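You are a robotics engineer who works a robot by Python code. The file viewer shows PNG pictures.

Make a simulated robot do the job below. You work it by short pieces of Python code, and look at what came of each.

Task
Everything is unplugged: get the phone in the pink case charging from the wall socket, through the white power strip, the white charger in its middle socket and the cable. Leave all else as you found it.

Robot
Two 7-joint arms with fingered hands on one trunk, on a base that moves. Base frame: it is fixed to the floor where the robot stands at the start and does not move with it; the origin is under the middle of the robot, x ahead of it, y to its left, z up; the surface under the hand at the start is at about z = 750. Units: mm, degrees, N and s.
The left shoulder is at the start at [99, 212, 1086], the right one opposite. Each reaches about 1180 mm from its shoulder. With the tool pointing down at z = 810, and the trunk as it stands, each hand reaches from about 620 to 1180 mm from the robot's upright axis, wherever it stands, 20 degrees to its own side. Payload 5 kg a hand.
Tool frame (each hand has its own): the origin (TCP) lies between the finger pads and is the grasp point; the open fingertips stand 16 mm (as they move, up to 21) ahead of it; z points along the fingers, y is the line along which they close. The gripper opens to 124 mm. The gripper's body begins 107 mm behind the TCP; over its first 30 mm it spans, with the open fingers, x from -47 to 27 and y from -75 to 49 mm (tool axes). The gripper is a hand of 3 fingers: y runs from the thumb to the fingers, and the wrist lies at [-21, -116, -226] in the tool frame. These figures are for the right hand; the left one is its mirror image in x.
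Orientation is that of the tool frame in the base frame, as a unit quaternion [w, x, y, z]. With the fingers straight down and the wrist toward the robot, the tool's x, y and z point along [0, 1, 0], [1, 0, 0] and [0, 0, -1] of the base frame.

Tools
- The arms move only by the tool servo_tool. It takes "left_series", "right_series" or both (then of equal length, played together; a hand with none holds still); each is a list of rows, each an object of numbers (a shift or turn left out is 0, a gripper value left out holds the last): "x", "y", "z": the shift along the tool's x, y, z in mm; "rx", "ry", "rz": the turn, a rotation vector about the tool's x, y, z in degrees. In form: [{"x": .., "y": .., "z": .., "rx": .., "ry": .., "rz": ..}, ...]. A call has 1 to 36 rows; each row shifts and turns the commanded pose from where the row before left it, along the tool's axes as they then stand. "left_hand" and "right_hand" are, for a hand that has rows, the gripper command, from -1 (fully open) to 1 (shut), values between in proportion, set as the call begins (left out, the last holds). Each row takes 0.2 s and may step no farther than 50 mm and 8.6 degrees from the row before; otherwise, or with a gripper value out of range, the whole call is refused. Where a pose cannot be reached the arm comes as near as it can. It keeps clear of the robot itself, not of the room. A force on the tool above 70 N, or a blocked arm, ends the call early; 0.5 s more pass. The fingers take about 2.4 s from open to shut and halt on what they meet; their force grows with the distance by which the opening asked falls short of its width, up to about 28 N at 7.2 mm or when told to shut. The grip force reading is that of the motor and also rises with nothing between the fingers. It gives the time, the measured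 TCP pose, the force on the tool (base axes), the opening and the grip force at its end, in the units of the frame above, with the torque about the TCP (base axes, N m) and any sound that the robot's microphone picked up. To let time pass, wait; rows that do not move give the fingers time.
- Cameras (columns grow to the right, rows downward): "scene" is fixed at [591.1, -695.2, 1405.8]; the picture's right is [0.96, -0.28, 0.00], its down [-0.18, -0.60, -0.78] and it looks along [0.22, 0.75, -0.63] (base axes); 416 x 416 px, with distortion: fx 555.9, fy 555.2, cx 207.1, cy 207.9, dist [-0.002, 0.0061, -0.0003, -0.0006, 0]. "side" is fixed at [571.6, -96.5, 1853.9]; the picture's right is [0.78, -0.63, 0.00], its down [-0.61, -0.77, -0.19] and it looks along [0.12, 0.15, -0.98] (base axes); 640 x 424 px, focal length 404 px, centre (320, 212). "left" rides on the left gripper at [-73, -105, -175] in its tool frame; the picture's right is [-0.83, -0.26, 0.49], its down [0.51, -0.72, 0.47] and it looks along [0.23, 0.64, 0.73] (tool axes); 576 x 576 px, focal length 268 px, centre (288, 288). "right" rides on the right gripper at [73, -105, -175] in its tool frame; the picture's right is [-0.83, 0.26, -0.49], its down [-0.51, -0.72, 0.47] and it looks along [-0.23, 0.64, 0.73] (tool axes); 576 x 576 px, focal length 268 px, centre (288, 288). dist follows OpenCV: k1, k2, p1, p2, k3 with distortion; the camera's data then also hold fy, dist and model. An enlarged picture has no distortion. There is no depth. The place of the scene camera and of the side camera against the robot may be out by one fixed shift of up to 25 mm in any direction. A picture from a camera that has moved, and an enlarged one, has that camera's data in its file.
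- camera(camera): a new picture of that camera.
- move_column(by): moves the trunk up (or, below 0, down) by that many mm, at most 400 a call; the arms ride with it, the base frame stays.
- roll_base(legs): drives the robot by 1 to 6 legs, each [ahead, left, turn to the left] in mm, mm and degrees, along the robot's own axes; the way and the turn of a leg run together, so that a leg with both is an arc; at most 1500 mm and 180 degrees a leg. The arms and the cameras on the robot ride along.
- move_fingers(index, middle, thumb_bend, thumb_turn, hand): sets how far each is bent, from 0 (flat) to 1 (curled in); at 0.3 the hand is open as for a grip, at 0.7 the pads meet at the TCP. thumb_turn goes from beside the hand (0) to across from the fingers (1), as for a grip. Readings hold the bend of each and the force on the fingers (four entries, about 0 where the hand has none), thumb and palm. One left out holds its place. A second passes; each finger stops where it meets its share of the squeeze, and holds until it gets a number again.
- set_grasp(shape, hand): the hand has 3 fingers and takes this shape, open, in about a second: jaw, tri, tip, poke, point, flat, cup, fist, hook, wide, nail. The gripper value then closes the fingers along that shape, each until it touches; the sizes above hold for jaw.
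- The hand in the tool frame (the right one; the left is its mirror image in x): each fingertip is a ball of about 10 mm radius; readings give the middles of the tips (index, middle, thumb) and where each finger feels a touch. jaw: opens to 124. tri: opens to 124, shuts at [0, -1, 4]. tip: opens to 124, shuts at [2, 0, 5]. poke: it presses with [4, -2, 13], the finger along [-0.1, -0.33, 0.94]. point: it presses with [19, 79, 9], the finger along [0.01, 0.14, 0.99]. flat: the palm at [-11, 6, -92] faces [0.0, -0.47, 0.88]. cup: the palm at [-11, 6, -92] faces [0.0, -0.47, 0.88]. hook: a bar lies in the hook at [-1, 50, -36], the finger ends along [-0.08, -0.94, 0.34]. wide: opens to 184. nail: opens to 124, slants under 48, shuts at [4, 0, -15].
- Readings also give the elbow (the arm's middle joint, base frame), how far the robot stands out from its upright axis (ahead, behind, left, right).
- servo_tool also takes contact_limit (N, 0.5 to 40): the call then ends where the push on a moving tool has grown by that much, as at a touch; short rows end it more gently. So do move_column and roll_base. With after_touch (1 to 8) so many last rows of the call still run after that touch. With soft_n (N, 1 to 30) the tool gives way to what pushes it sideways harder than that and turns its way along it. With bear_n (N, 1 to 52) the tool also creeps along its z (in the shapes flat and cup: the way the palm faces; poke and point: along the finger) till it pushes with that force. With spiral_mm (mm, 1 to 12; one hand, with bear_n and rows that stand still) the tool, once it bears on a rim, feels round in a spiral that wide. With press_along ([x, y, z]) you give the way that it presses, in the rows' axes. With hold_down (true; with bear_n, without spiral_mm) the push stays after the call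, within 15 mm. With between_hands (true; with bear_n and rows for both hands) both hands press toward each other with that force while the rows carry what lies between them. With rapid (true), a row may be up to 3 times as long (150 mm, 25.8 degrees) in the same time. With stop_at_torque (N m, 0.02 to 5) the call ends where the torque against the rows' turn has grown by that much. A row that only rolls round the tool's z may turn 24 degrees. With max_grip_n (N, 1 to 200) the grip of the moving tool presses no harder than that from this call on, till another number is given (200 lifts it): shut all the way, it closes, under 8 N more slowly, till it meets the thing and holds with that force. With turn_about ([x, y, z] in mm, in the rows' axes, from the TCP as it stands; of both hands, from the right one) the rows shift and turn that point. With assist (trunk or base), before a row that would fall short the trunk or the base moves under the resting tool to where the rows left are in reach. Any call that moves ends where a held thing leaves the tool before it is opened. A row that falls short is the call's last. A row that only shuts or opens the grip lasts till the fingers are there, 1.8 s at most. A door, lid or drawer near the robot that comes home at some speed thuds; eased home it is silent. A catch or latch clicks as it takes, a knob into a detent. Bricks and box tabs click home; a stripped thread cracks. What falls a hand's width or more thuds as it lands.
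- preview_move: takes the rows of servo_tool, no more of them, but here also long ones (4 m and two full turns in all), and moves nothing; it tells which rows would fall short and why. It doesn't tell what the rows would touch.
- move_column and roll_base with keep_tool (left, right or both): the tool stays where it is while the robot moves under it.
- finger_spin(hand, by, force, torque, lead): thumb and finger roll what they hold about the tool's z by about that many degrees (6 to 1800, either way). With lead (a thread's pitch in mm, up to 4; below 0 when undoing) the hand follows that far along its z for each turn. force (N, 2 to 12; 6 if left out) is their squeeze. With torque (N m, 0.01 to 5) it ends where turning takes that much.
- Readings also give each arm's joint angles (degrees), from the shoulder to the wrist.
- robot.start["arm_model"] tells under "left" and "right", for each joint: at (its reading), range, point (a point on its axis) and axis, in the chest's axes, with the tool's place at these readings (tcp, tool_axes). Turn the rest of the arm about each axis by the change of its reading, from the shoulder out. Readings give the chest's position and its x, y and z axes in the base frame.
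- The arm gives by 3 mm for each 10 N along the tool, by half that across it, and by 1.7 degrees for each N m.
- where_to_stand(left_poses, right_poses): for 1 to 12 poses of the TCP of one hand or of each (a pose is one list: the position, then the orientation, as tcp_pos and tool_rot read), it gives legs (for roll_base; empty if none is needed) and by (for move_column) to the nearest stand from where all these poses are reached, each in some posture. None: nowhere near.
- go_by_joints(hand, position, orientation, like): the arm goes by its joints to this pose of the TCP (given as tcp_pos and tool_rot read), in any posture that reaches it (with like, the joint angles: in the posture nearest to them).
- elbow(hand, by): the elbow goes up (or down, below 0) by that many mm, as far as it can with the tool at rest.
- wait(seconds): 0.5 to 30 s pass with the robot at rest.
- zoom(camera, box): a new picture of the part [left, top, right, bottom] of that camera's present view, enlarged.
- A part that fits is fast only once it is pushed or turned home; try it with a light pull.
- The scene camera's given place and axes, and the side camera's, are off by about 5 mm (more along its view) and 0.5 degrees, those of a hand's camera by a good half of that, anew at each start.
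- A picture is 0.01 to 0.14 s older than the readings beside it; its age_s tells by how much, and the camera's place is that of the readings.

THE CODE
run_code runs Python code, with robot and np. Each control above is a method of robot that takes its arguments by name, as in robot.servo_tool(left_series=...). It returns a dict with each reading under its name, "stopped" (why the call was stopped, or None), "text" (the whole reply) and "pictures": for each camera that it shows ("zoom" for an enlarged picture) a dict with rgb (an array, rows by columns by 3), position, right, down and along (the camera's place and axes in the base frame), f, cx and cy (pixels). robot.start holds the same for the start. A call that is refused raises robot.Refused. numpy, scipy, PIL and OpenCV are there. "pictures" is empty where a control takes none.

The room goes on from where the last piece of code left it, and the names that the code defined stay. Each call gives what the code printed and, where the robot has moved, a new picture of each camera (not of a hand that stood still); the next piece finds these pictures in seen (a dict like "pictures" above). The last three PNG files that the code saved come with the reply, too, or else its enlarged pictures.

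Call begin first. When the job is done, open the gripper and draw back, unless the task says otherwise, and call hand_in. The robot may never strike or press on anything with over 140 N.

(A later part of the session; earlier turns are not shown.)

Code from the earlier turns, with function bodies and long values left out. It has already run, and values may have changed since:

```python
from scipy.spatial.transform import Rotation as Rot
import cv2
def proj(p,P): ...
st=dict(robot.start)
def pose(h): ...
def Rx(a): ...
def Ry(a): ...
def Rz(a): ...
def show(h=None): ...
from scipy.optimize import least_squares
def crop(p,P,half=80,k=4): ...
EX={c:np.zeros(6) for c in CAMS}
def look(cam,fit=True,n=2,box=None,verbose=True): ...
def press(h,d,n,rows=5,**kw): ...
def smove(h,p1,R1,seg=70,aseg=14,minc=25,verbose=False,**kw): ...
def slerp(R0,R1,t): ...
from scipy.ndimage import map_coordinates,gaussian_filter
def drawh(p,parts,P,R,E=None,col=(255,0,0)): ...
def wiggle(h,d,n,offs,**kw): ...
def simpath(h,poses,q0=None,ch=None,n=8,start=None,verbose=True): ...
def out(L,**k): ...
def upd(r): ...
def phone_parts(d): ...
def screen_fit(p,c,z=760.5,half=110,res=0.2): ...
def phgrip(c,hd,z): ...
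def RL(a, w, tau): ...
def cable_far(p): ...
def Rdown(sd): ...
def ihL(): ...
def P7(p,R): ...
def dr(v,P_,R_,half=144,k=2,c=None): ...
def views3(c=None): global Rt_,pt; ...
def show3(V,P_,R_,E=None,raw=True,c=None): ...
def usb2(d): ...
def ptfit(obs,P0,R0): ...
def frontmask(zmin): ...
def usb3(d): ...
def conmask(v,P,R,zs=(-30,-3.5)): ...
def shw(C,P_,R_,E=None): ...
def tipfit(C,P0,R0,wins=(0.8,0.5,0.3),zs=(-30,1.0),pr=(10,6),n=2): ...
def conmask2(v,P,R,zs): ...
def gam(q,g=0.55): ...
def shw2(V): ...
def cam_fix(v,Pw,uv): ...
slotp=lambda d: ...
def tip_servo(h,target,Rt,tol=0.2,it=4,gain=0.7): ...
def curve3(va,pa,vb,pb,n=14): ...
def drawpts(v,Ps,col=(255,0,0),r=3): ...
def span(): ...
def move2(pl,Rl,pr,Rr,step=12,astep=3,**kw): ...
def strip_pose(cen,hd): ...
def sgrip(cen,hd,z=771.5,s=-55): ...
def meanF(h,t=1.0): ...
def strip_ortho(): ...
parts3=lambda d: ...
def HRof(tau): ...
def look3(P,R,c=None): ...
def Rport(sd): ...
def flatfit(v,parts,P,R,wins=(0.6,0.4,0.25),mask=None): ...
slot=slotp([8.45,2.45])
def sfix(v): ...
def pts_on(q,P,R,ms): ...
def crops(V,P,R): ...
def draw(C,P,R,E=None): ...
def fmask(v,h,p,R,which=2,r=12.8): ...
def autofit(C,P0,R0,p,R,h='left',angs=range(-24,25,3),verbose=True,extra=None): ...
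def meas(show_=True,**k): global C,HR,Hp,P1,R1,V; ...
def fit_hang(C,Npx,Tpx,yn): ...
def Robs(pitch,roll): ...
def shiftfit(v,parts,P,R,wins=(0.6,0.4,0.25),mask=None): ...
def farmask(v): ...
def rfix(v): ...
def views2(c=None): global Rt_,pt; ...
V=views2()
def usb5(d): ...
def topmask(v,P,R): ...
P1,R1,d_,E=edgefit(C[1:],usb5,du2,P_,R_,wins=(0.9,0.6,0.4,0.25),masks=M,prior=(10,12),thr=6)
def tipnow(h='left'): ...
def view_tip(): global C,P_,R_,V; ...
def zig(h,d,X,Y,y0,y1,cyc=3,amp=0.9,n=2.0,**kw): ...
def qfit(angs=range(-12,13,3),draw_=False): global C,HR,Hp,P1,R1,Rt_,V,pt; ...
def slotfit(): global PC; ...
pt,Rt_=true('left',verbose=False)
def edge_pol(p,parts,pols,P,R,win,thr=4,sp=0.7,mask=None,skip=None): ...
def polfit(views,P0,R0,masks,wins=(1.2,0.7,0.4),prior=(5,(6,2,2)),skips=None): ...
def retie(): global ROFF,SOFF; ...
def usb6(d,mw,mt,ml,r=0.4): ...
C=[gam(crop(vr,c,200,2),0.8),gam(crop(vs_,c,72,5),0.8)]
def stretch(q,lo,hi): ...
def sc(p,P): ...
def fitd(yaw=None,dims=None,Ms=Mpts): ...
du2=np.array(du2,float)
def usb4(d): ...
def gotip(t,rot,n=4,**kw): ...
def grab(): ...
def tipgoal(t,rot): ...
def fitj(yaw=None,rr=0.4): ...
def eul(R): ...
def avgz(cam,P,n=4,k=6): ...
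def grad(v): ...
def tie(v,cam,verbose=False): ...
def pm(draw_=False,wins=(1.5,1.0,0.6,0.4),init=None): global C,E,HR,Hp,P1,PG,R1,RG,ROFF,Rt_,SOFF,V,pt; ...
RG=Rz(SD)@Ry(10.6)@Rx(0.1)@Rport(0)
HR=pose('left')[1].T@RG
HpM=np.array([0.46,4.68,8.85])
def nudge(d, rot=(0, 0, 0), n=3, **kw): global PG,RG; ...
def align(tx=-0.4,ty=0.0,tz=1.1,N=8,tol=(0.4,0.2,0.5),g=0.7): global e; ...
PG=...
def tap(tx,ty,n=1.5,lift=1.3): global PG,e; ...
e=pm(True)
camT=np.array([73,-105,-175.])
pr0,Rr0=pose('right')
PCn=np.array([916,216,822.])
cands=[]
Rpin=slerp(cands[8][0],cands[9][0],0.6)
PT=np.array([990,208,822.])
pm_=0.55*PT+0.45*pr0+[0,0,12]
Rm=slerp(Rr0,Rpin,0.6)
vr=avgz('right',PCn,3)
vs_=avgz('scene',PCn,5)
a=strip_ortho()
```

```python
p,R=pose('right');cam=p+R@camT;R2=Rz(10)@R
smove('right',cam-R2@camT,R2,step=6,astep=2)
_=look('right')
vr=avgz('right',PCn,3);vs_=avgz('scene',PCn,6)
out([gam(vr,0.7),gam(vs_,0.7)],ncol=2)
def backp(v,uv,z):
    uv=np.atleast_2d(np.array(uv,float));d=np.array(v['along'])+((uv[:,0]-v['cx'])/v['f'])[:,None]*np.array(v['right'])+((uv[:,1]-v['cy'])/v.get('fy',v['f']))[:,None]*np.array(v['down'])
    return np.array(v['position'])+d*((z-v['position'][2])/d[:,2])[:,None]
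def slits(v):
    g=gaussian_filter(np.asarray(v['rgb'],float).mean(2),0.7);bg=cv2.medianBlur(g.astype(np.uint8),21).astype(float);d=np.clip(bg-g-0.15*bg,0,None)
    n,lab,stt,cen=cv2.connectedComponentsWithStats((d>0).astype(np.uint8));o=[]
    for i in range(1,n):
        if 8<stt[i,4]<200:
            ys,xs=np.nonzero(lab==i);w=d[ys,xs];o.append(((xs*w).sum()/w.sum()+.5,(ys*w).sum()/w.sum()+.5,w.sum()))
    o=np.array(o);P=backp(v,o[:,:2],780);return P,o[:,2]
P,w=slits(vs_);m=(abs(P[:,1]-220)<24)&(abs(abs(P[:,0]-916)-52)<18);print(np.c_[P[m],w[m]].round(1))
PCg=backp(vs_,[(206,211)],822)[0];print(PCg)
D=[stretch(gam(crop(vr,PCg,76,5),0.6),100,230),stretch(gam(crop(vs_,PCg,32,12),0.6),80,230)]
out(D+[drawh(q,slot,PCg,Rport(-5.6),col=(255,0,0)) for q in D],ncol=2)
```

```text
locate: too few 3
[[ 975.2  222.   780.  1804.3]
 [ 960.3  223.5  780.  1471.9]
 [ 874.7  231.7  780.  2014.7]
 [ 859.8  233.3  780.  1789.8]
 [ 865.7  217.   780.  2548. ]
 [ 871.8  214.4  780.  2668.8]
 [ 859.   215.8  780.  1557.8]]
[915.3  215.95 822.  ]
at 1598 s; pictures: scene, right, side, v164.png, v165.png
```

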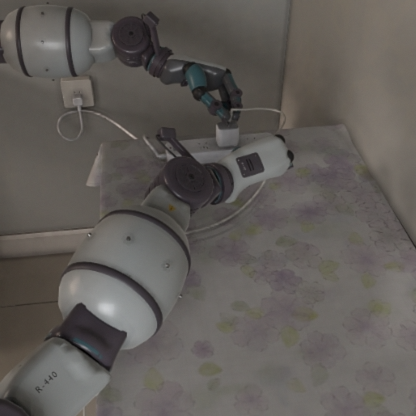

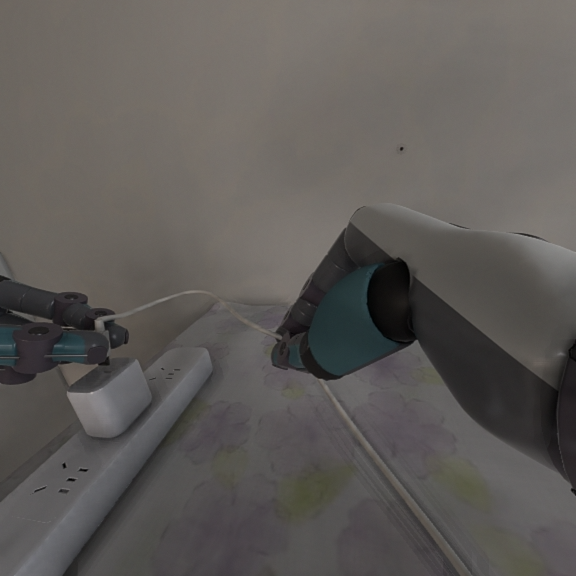

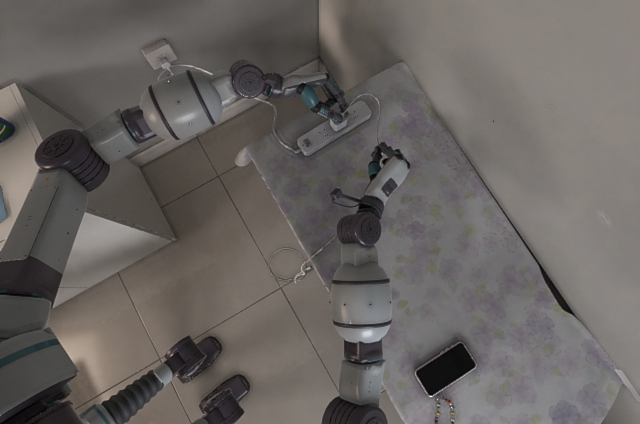

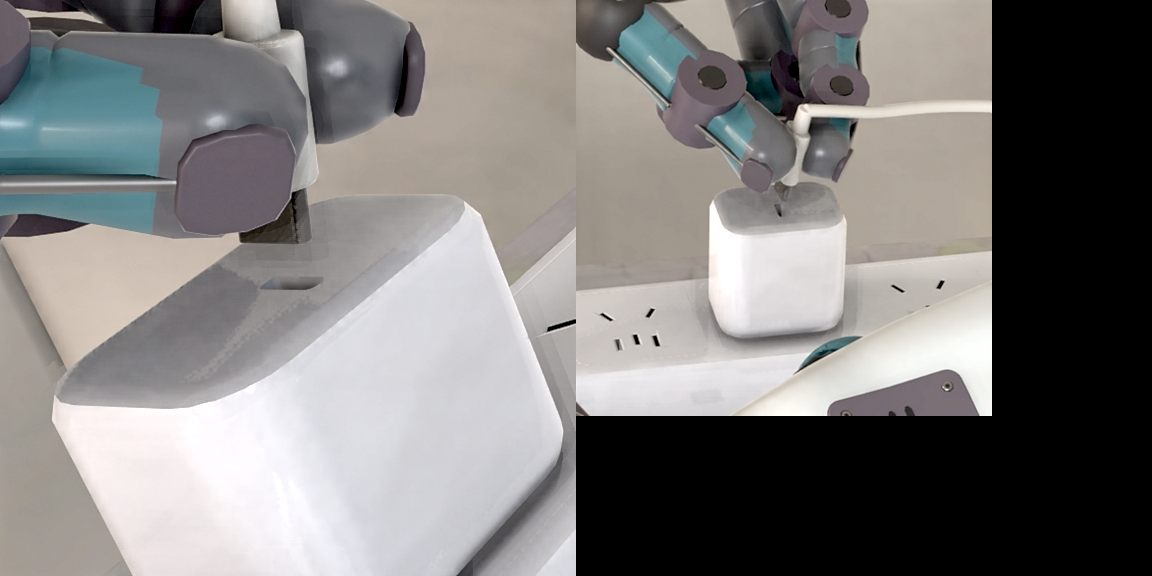

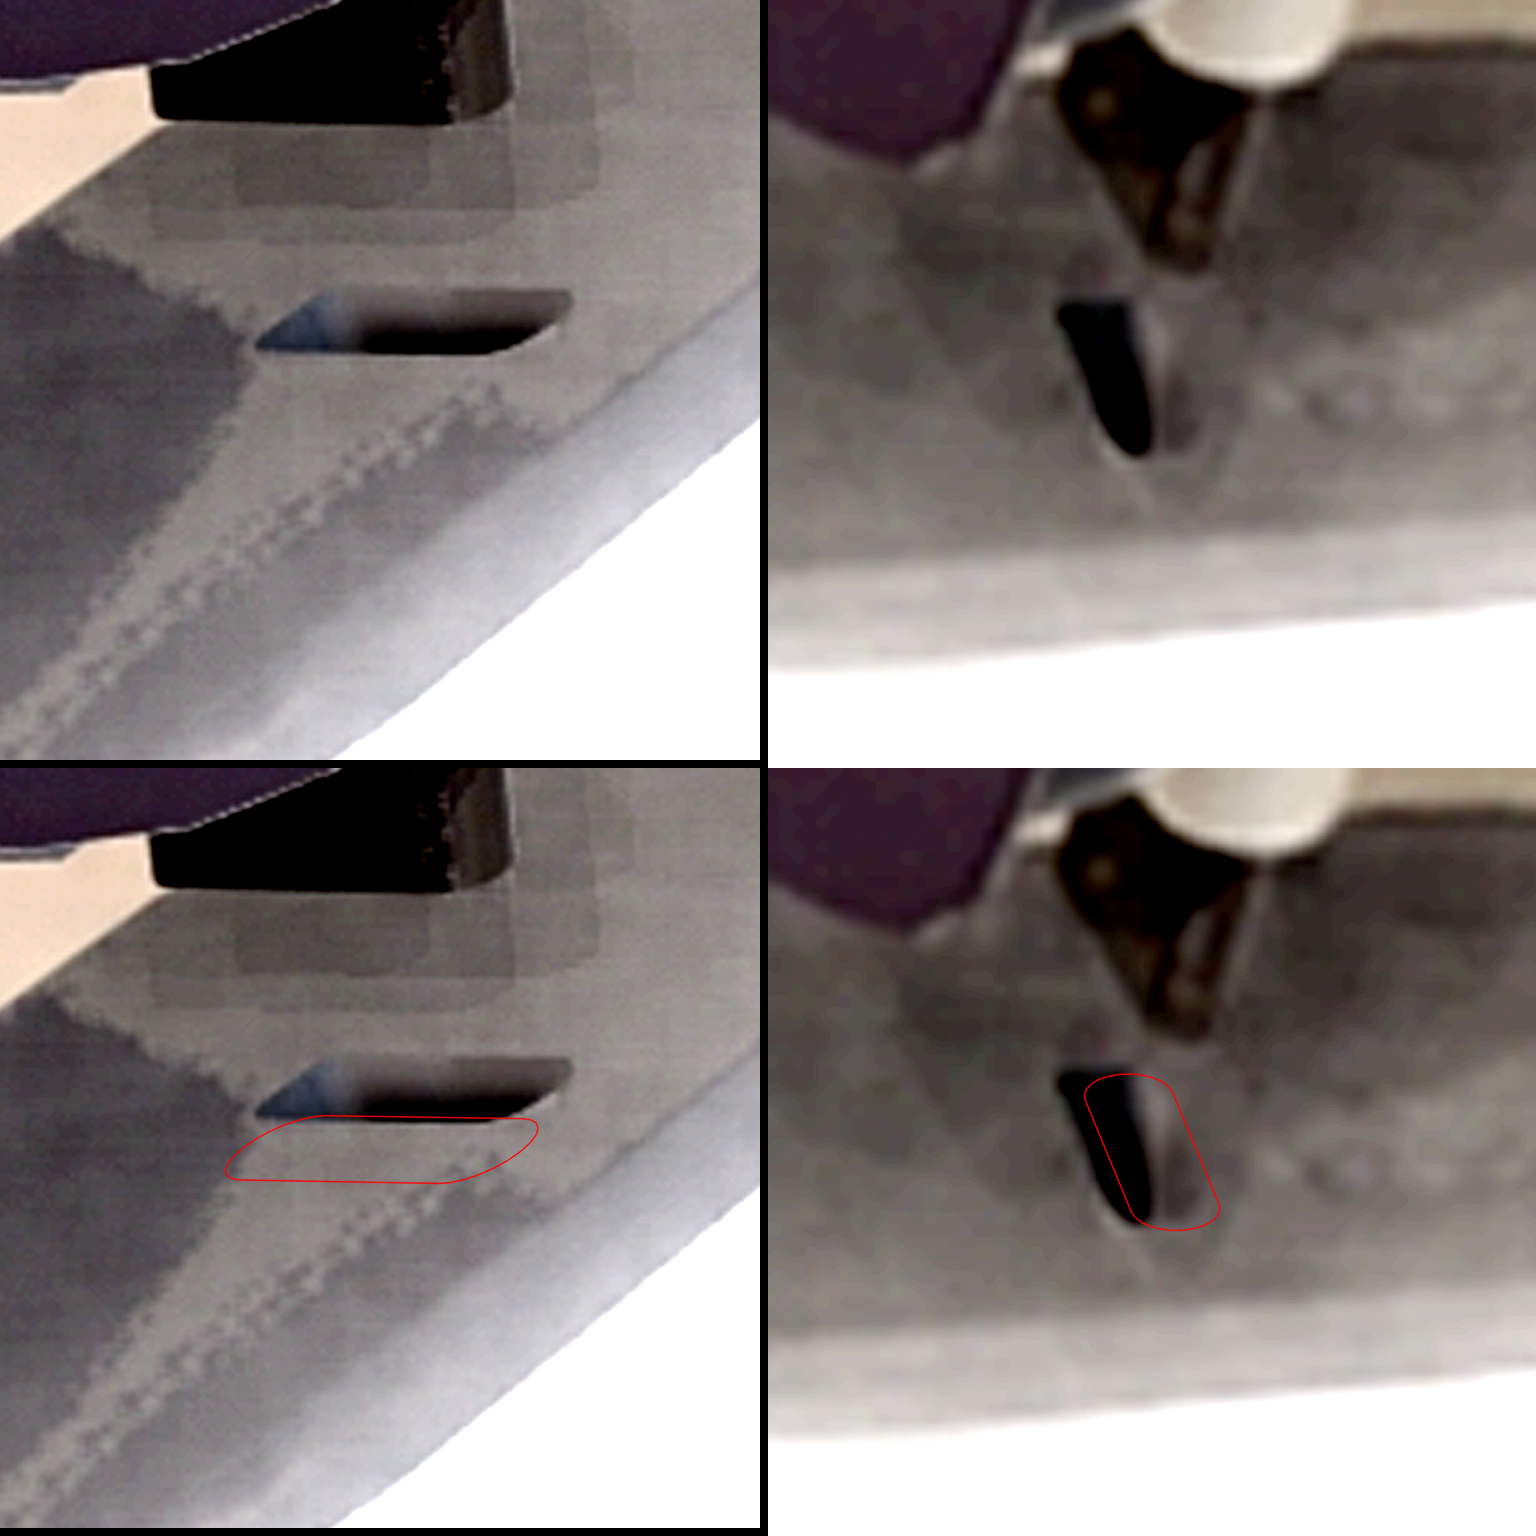

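```python
from scipy.optimize import minimize
PC=backp(D[1],[(359,379)],822)[0];SD=-5.5;SOFF=np.zeros(2)
ROFF=(np.array([413.5,322])-proj(D[0],PC))/5;print(PC,ROFF)
SL0=(P[m]-PC)@Rz(SD)
vr2=rfix(vr);g=grad(vr2);mk=np.zeros(g.shape,np.uint8)
cv2.polylines(mk,[np.array([(130,318),(70,370),(57,398),(80,406),(185,407),(255,385),(350,305),(460,212),(455,198),(370,195)],np.int32)],False,1,22)
ys,xs=np.nonzero(mk);ys=ys[::3];xs=xs[::3];RT=((backp(vr2,np.c_[xs+.5,ys+.5],821)-PC)@Rz(SD),g[ys,xs]-g[ys,xs].mean())
def track(vr,vs_):
    global PC,SD,ROFF
    P,w=slits(vs_);x=np.zeros(3)
    for lim in(7,3,1.5):
        Q=SL0@Rz(SD+x[2]).T+PC+[x[0],x[1],0];d=np.linalg.norm(Q[:,None,:2]-P[None,:,:2],axis=2);j=d.argmin(1);ok=d.min(1)<lim
        s=least_squares(lambda x:((SL0[ok]@Rz(SD+x[2]).T+PC+[x[0],x[1],0]-P[j[ok]])[:,:2]*[1,.6]).ravel(),x);x=s.x
    if ok.sum()<6 or abs(s.fun).max()>0.5: print('  slits',ok.sum(),abs(s.fun).max().round(2))
    PC=PC+[x[0],x[1],0];SD+=x[2]
    v=rfix(vr);g=grad(v);uv=proj(v,RT[0]@Rz(SD).T+PC)-.5
    def c(d):
        a=map_coordinates(g,[uv[:,1]+d[1],uv[:,0]+d[0]],order=1,mode='nearest');a=a-a.mean();return -(a@RT[1])/np.linalg.norm(a)/np.linalg.norm(RT[1])
    d=min((np.array([i,j],float) for i in(-6,-3,0,3,6) for j in(-6,-3,0,3,6)),key=c)
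    s=minimize(c,d,method='Nelder-Mead',options=dict(xatol=0.05,fatol=1e-4,initial_simplex=[d,d+[1.5,0],d+[0,1.5]]));ROFF=ROFF+s.x
    if s.fun>-0.75: print('  tie',s.x.round(1),round(-s.fun,2))
    return rfix(vr),vs_
def pm(draw_=False,wins=(1.5,1.0,0.6,0.4)):
    global V,C,P1,R1,pt,Rt_,E,PG,RG,e
    c=PC+[0,0,6];vr,vs_=track(avgz('right',c,1),avgz('scene',PC-[0,0,0],3))
    V=[None,vr,vs_];P_,R_=PG,RG;Rt_=R_@HR.T;pt=P_-Rt_@HpM;c=P_-8*R_[:,2];low=(P_+6.9*R_[:,2]-PC)[2]<0.9
    C=[gam(crop(V[1],c,230,1),0.8),gam(crop(V[2],c,72,3),0.8)]
    P1,R1,E=polfit(C,P_,R_,[[fmask(v,'left',pt,Rt_,r=13.3)] for v in C],wins=wins,skips=[lambda k,q,n:k==1 and n[1]>0.5 and low,lambda k,q,n:k==1 and n[1]>0.5])
    PG,RG=P1.copy(),R1.copy();e=Rz(-SD)@(P1+6.9*R1[:,2]-PC)
    print(st['clock'],'tip',e.round(2),'rot',eul(R1),[len(x) for x in E],'PC',PC[:2].round(1),round(SD,1),ROFF.round(0),'ff',st['left_finger forces'][0],st['left_finger forces'][4])
    D=[gam(crop(V[1],PC+[0,0,8],128,3),0.6),gam(crop(V[2],PC+[0,0,8],64,6),0.6)]
    if draw_: out(D+[drawh(drawh(q,usb5(du2),P1,R1),slot,PC,Rport(SD),col=(0,255,0)) for q in D],ncol=2)
    else: out([gam(crop(V[1],PC+[0,0,7],128,2),0.6),gam(crop(V[2],PC+[0,0,7],64,4),0.6)],ncol=2)
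    return e
RG=Rz(3.3)@Ry(10)@Rx(6)@Rport(0);PG=PC+np.array([1,0,6.5])-6.9*RG[:,2]
e=pm(False,wins=(3,2,1.5,1));e=pm(True)
```

```text
[914.73 216.39 822.  ] [ 13.12 -15.08]
1598.0 tip [-0.39 -1.    6.79] rot [ 7.6 10.9  8.9] [79, 67] PC [914.7 216.4] -5.5 [ 13. -15.] ff 10.3 10.5
1598.0 tip [-0.45 -1.06  6.8 ] rot [ 7.6 11.   8.9] [75, 66] PC [914.7 216.4] -5.5 [ 13. -15.] ff 10.3 10.5
at 1598 s; pictures: v166.png, v167.png
```

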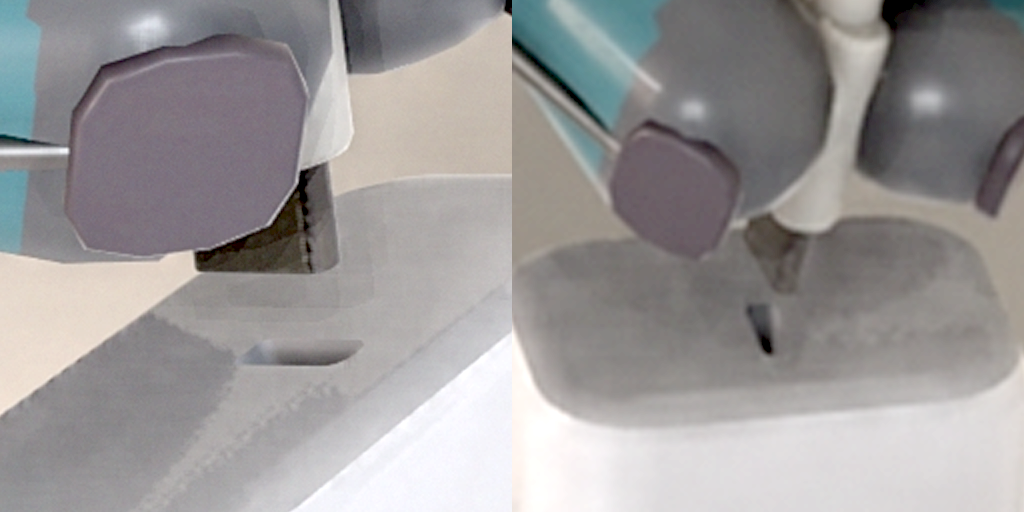

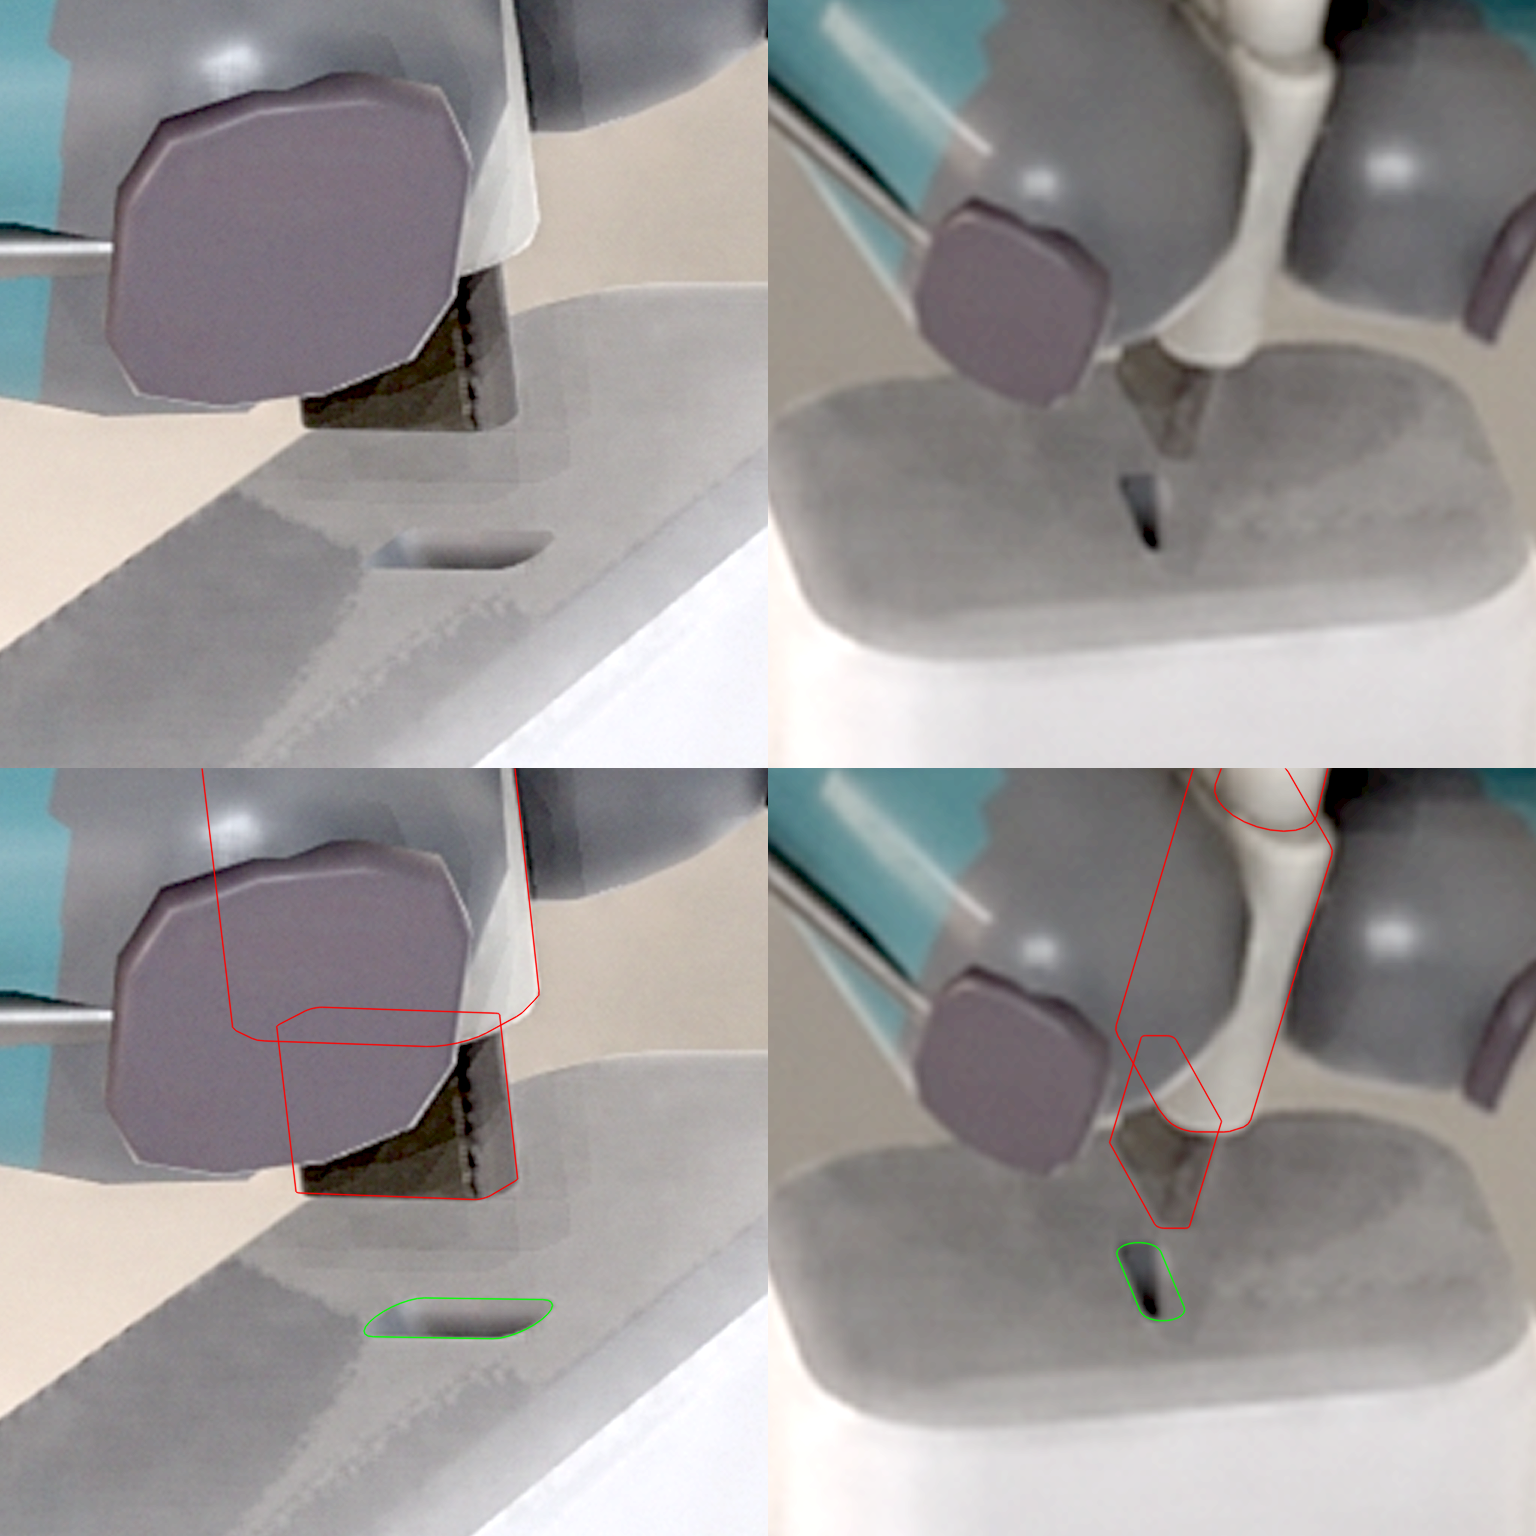

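```python
def goal(t,rot,n=None,**kw):
    Rg=Rz(SD)@Rz(rot[2])@Ry(rot[1])@Rx(rot[0])@Rport(0);rv=Rz(-SD)@Rot.from_matrix(Rg@RG.T).as_rotvec(degrees=True)
    d=np.array(t,float)-Rz(-SD)@(PG+6.9*RG[:,2]-PC)
    nudge(d,rv,n=n or int(max(2,np.linalg.norm(rv)/1.2,np.linalg.norm(d)/1.5)),**kw)
goal((-0.4,1.4,4.5),(11,9,0));e=pm(True,wins=(2,1.2,0.7,0.4));show('left')
```

```text
1600.1 tip [0.89 1.88 4.06] rot [11.3  9.1  0. ] [69, 63] PC [914.7 216.4] -5.5 [ 12. -15.] ff 10.4 10.4
left p [910.9 222.  837. ] z [-0.01 -0.87 -0.49] y [ 0.99  0.05 -0.11] F [-0.5, 0.1, 0.1] M [0.01, 0.0, 0.01] w 5.9 g 10.6 
   j [84.3, 48.1, -47.2, 65.7, 114.7, -47.7, 14.7] el [352.7, 453.2, 954.4] ff [10.4, 0.0, 0.1, 0.0, 10.4, 0.1]
at 1600 s; pictures: scene, left, side, v168.png
```

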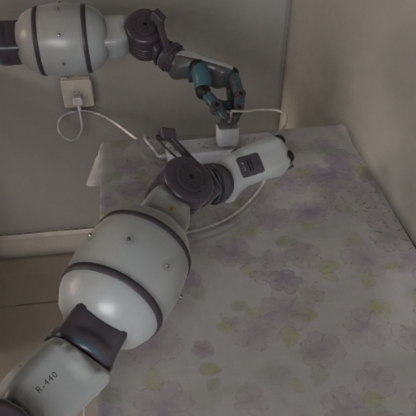

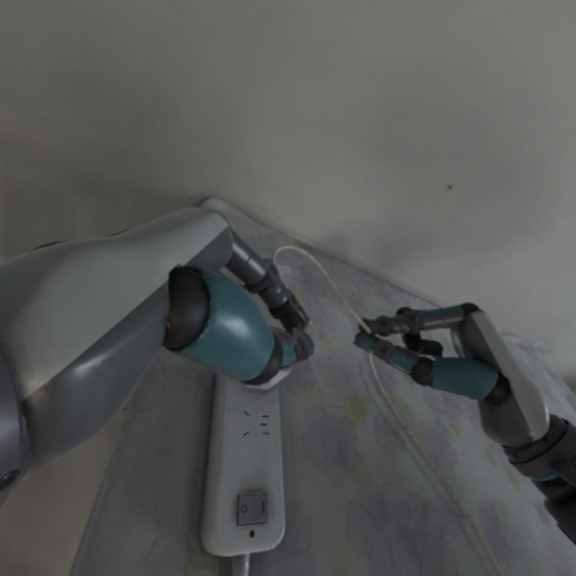

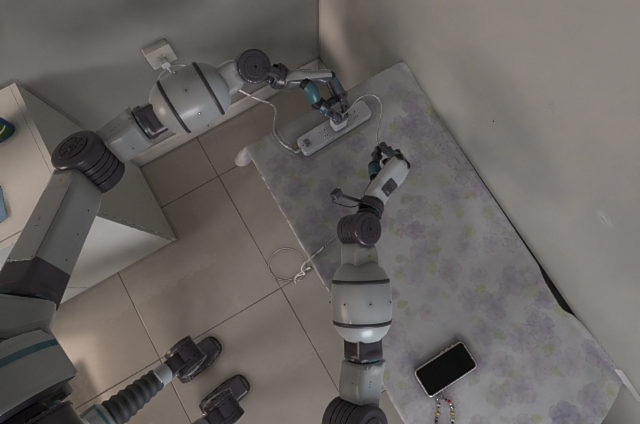

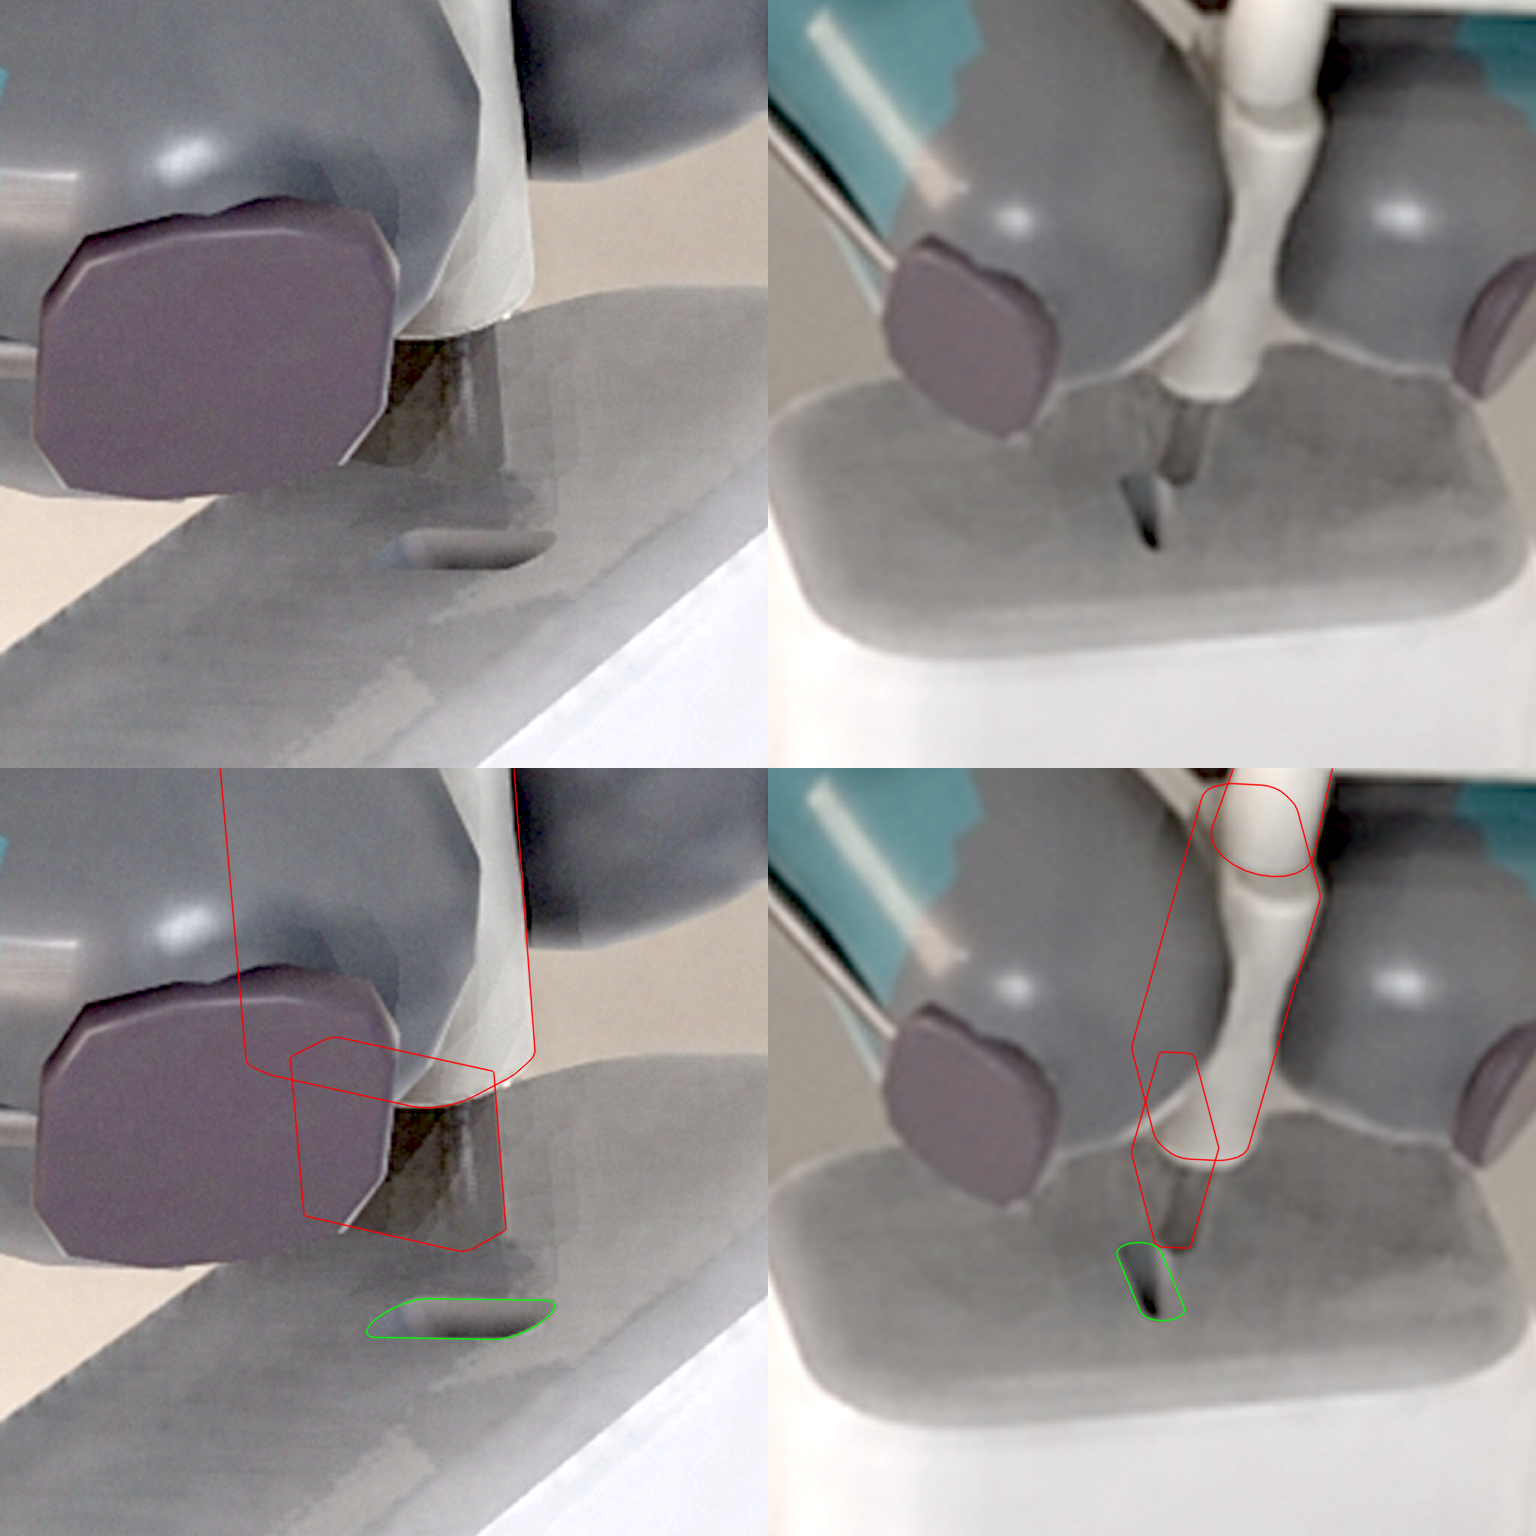

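```python
goal((-0.6,1.4,2.6),(11,9,0));e=pm()
ok=align(-0.6,1.4,2.3,N=4,tol=(0.45,0.6,0.7))
if ok:
    r=press('left',(0,0,-1),1.5,rows=5);print(r['stopped'],st['left_mean force']);PG=PG+[0,0,0.8-e[2]];e=pm(True)
```

```text
1600.7 tip [-0.25  2.12  2.91] rot [10.7  9.4  0.1] [70, 63] PC [914.7 216.4] -5.5 [ 12. -15.] ff 10.4 10.4
1601.5 tip [-1.04  0.88  2.69] rot [10.9  9.2  0. ] [68, 61] PC [914.7 216.4] -5.5 [ 13. -14.] ff 10.3 10.3
None [-0.24, 0.02, 0.04]
1602.9 tip [-0.27  0.95  0.77] rot [11.8  9.4  0.7] [63, 65] PC [914.1 216.7] -6.2 [ 13. -15.] ff 10.3 10.2
at 1603 s; pictures: scene, left, side, v169.png, v170.png, v171.png
```

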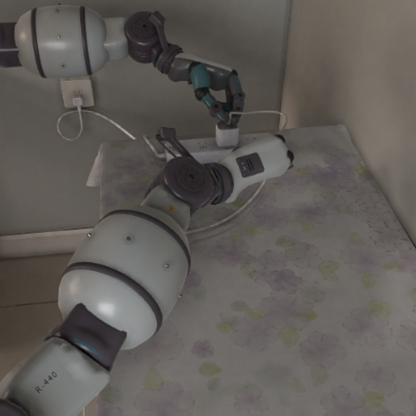

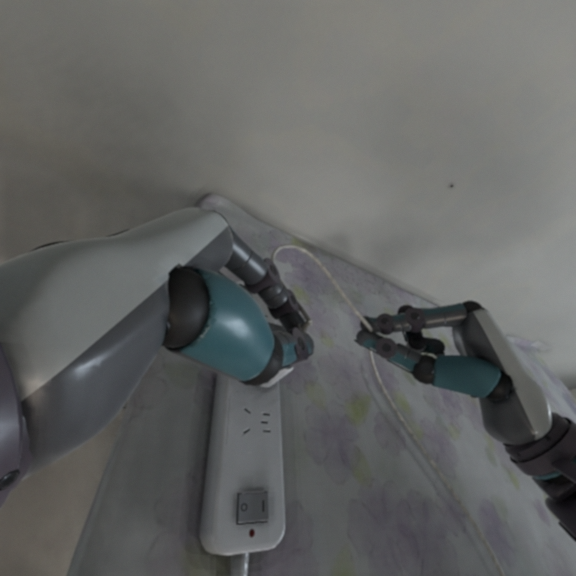

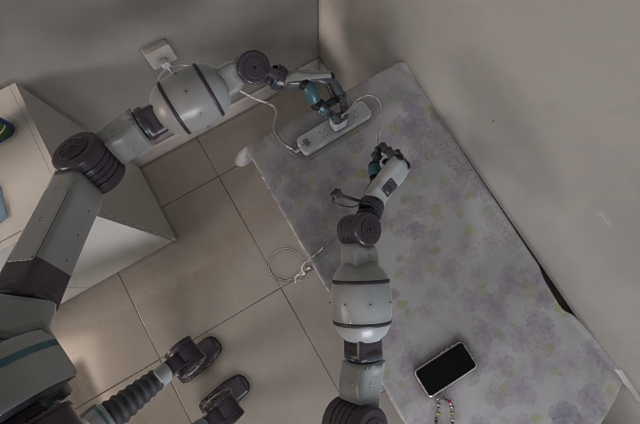

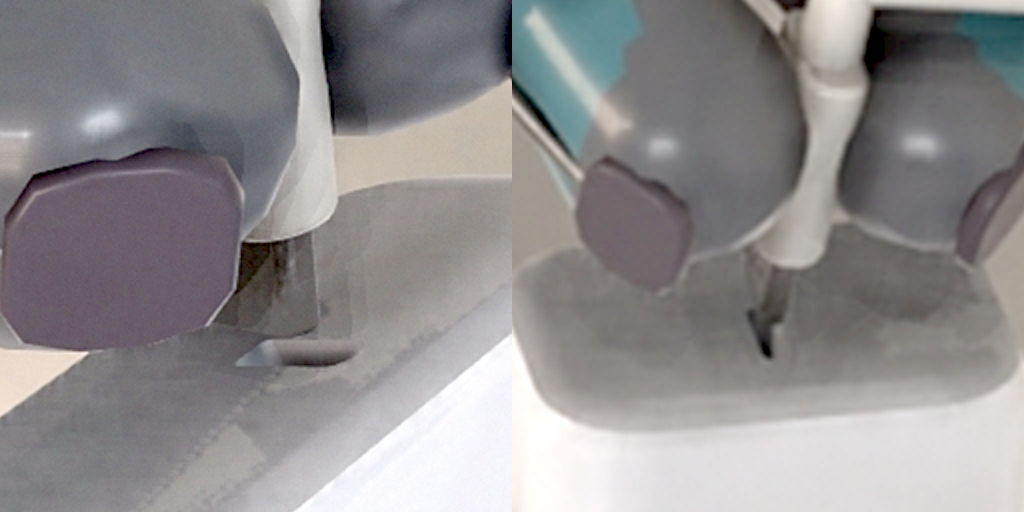

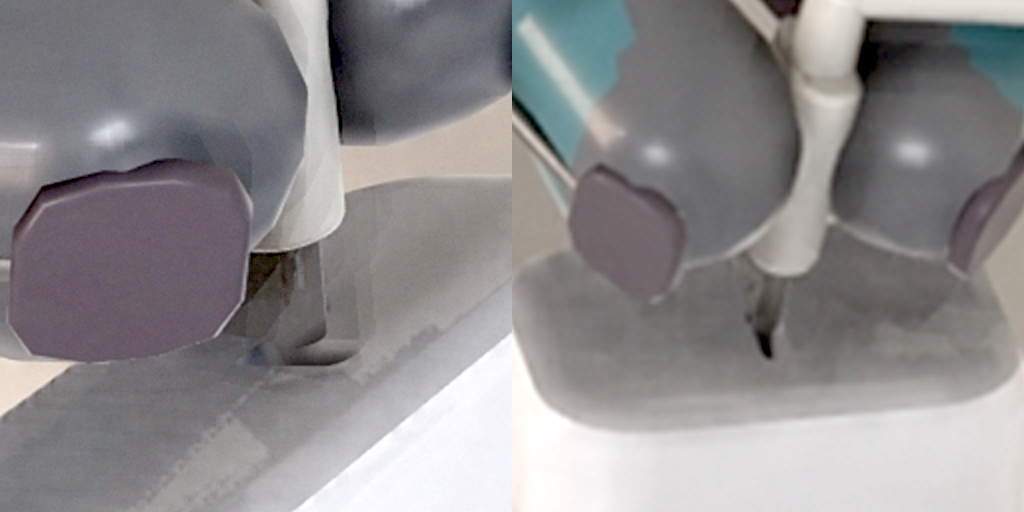

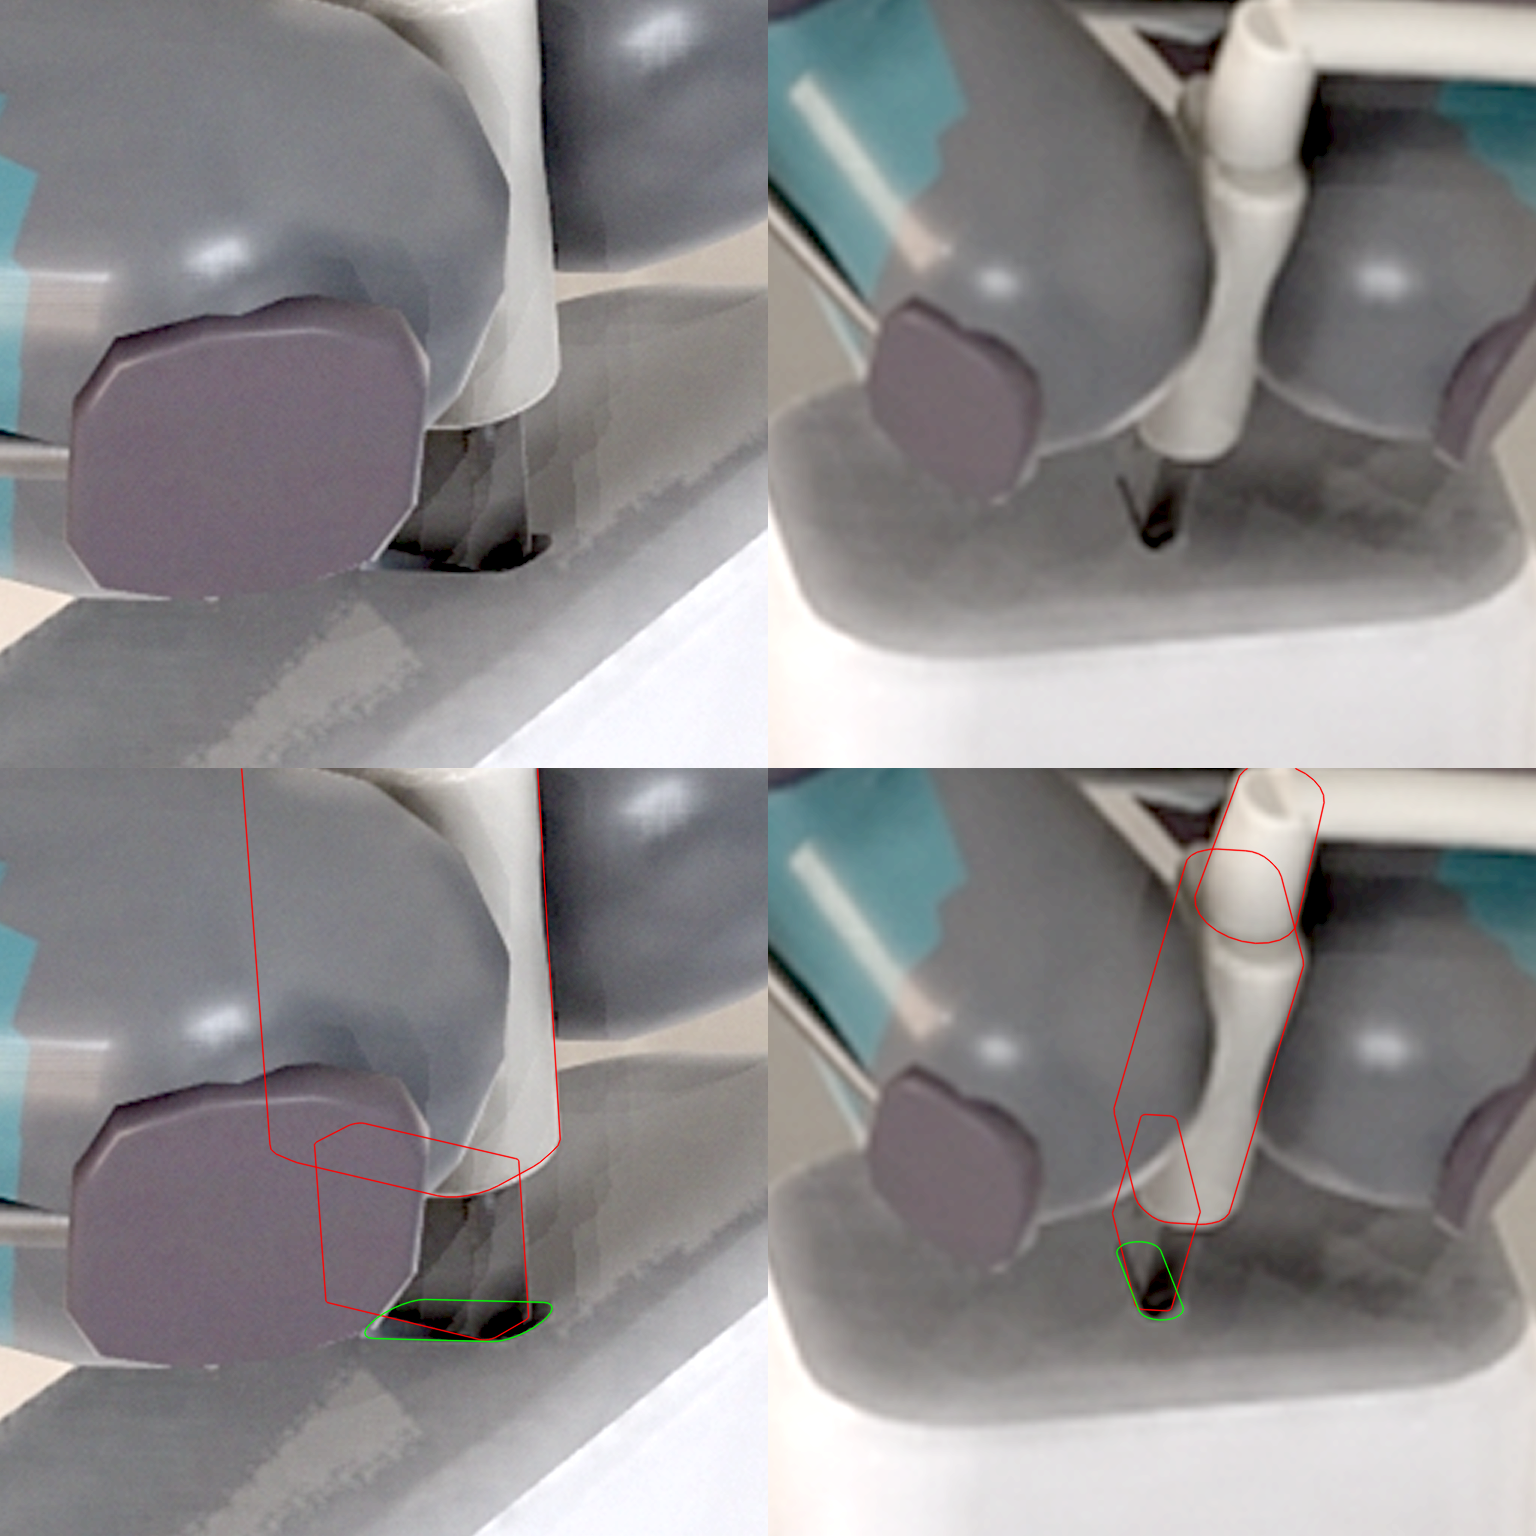

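```python
Xs=Rz(SD)@[1,0,0];Ys=Rz(SD)@[0,1,0]
r=wiggle('left',(0,0,-1),1.5,[Xs*0.1*i for i in(0,1,2,3,3,3,3)]);print(r['stopped'],st['left_mean force']);PG=PG+[0.2,0,-0.6];e=pm(True)
```

```text
None [0.31, -0.67, 1.66]
1608.3 tip [-0.43  0.93  0.6 ] rot [15.8 10.9  1.6] [61, 61] PC [913.8 217.4] -6.7 [ 13. -15.] ff 10.4 10.2
at 1609 s; pictures: scene, side, v172.png
```

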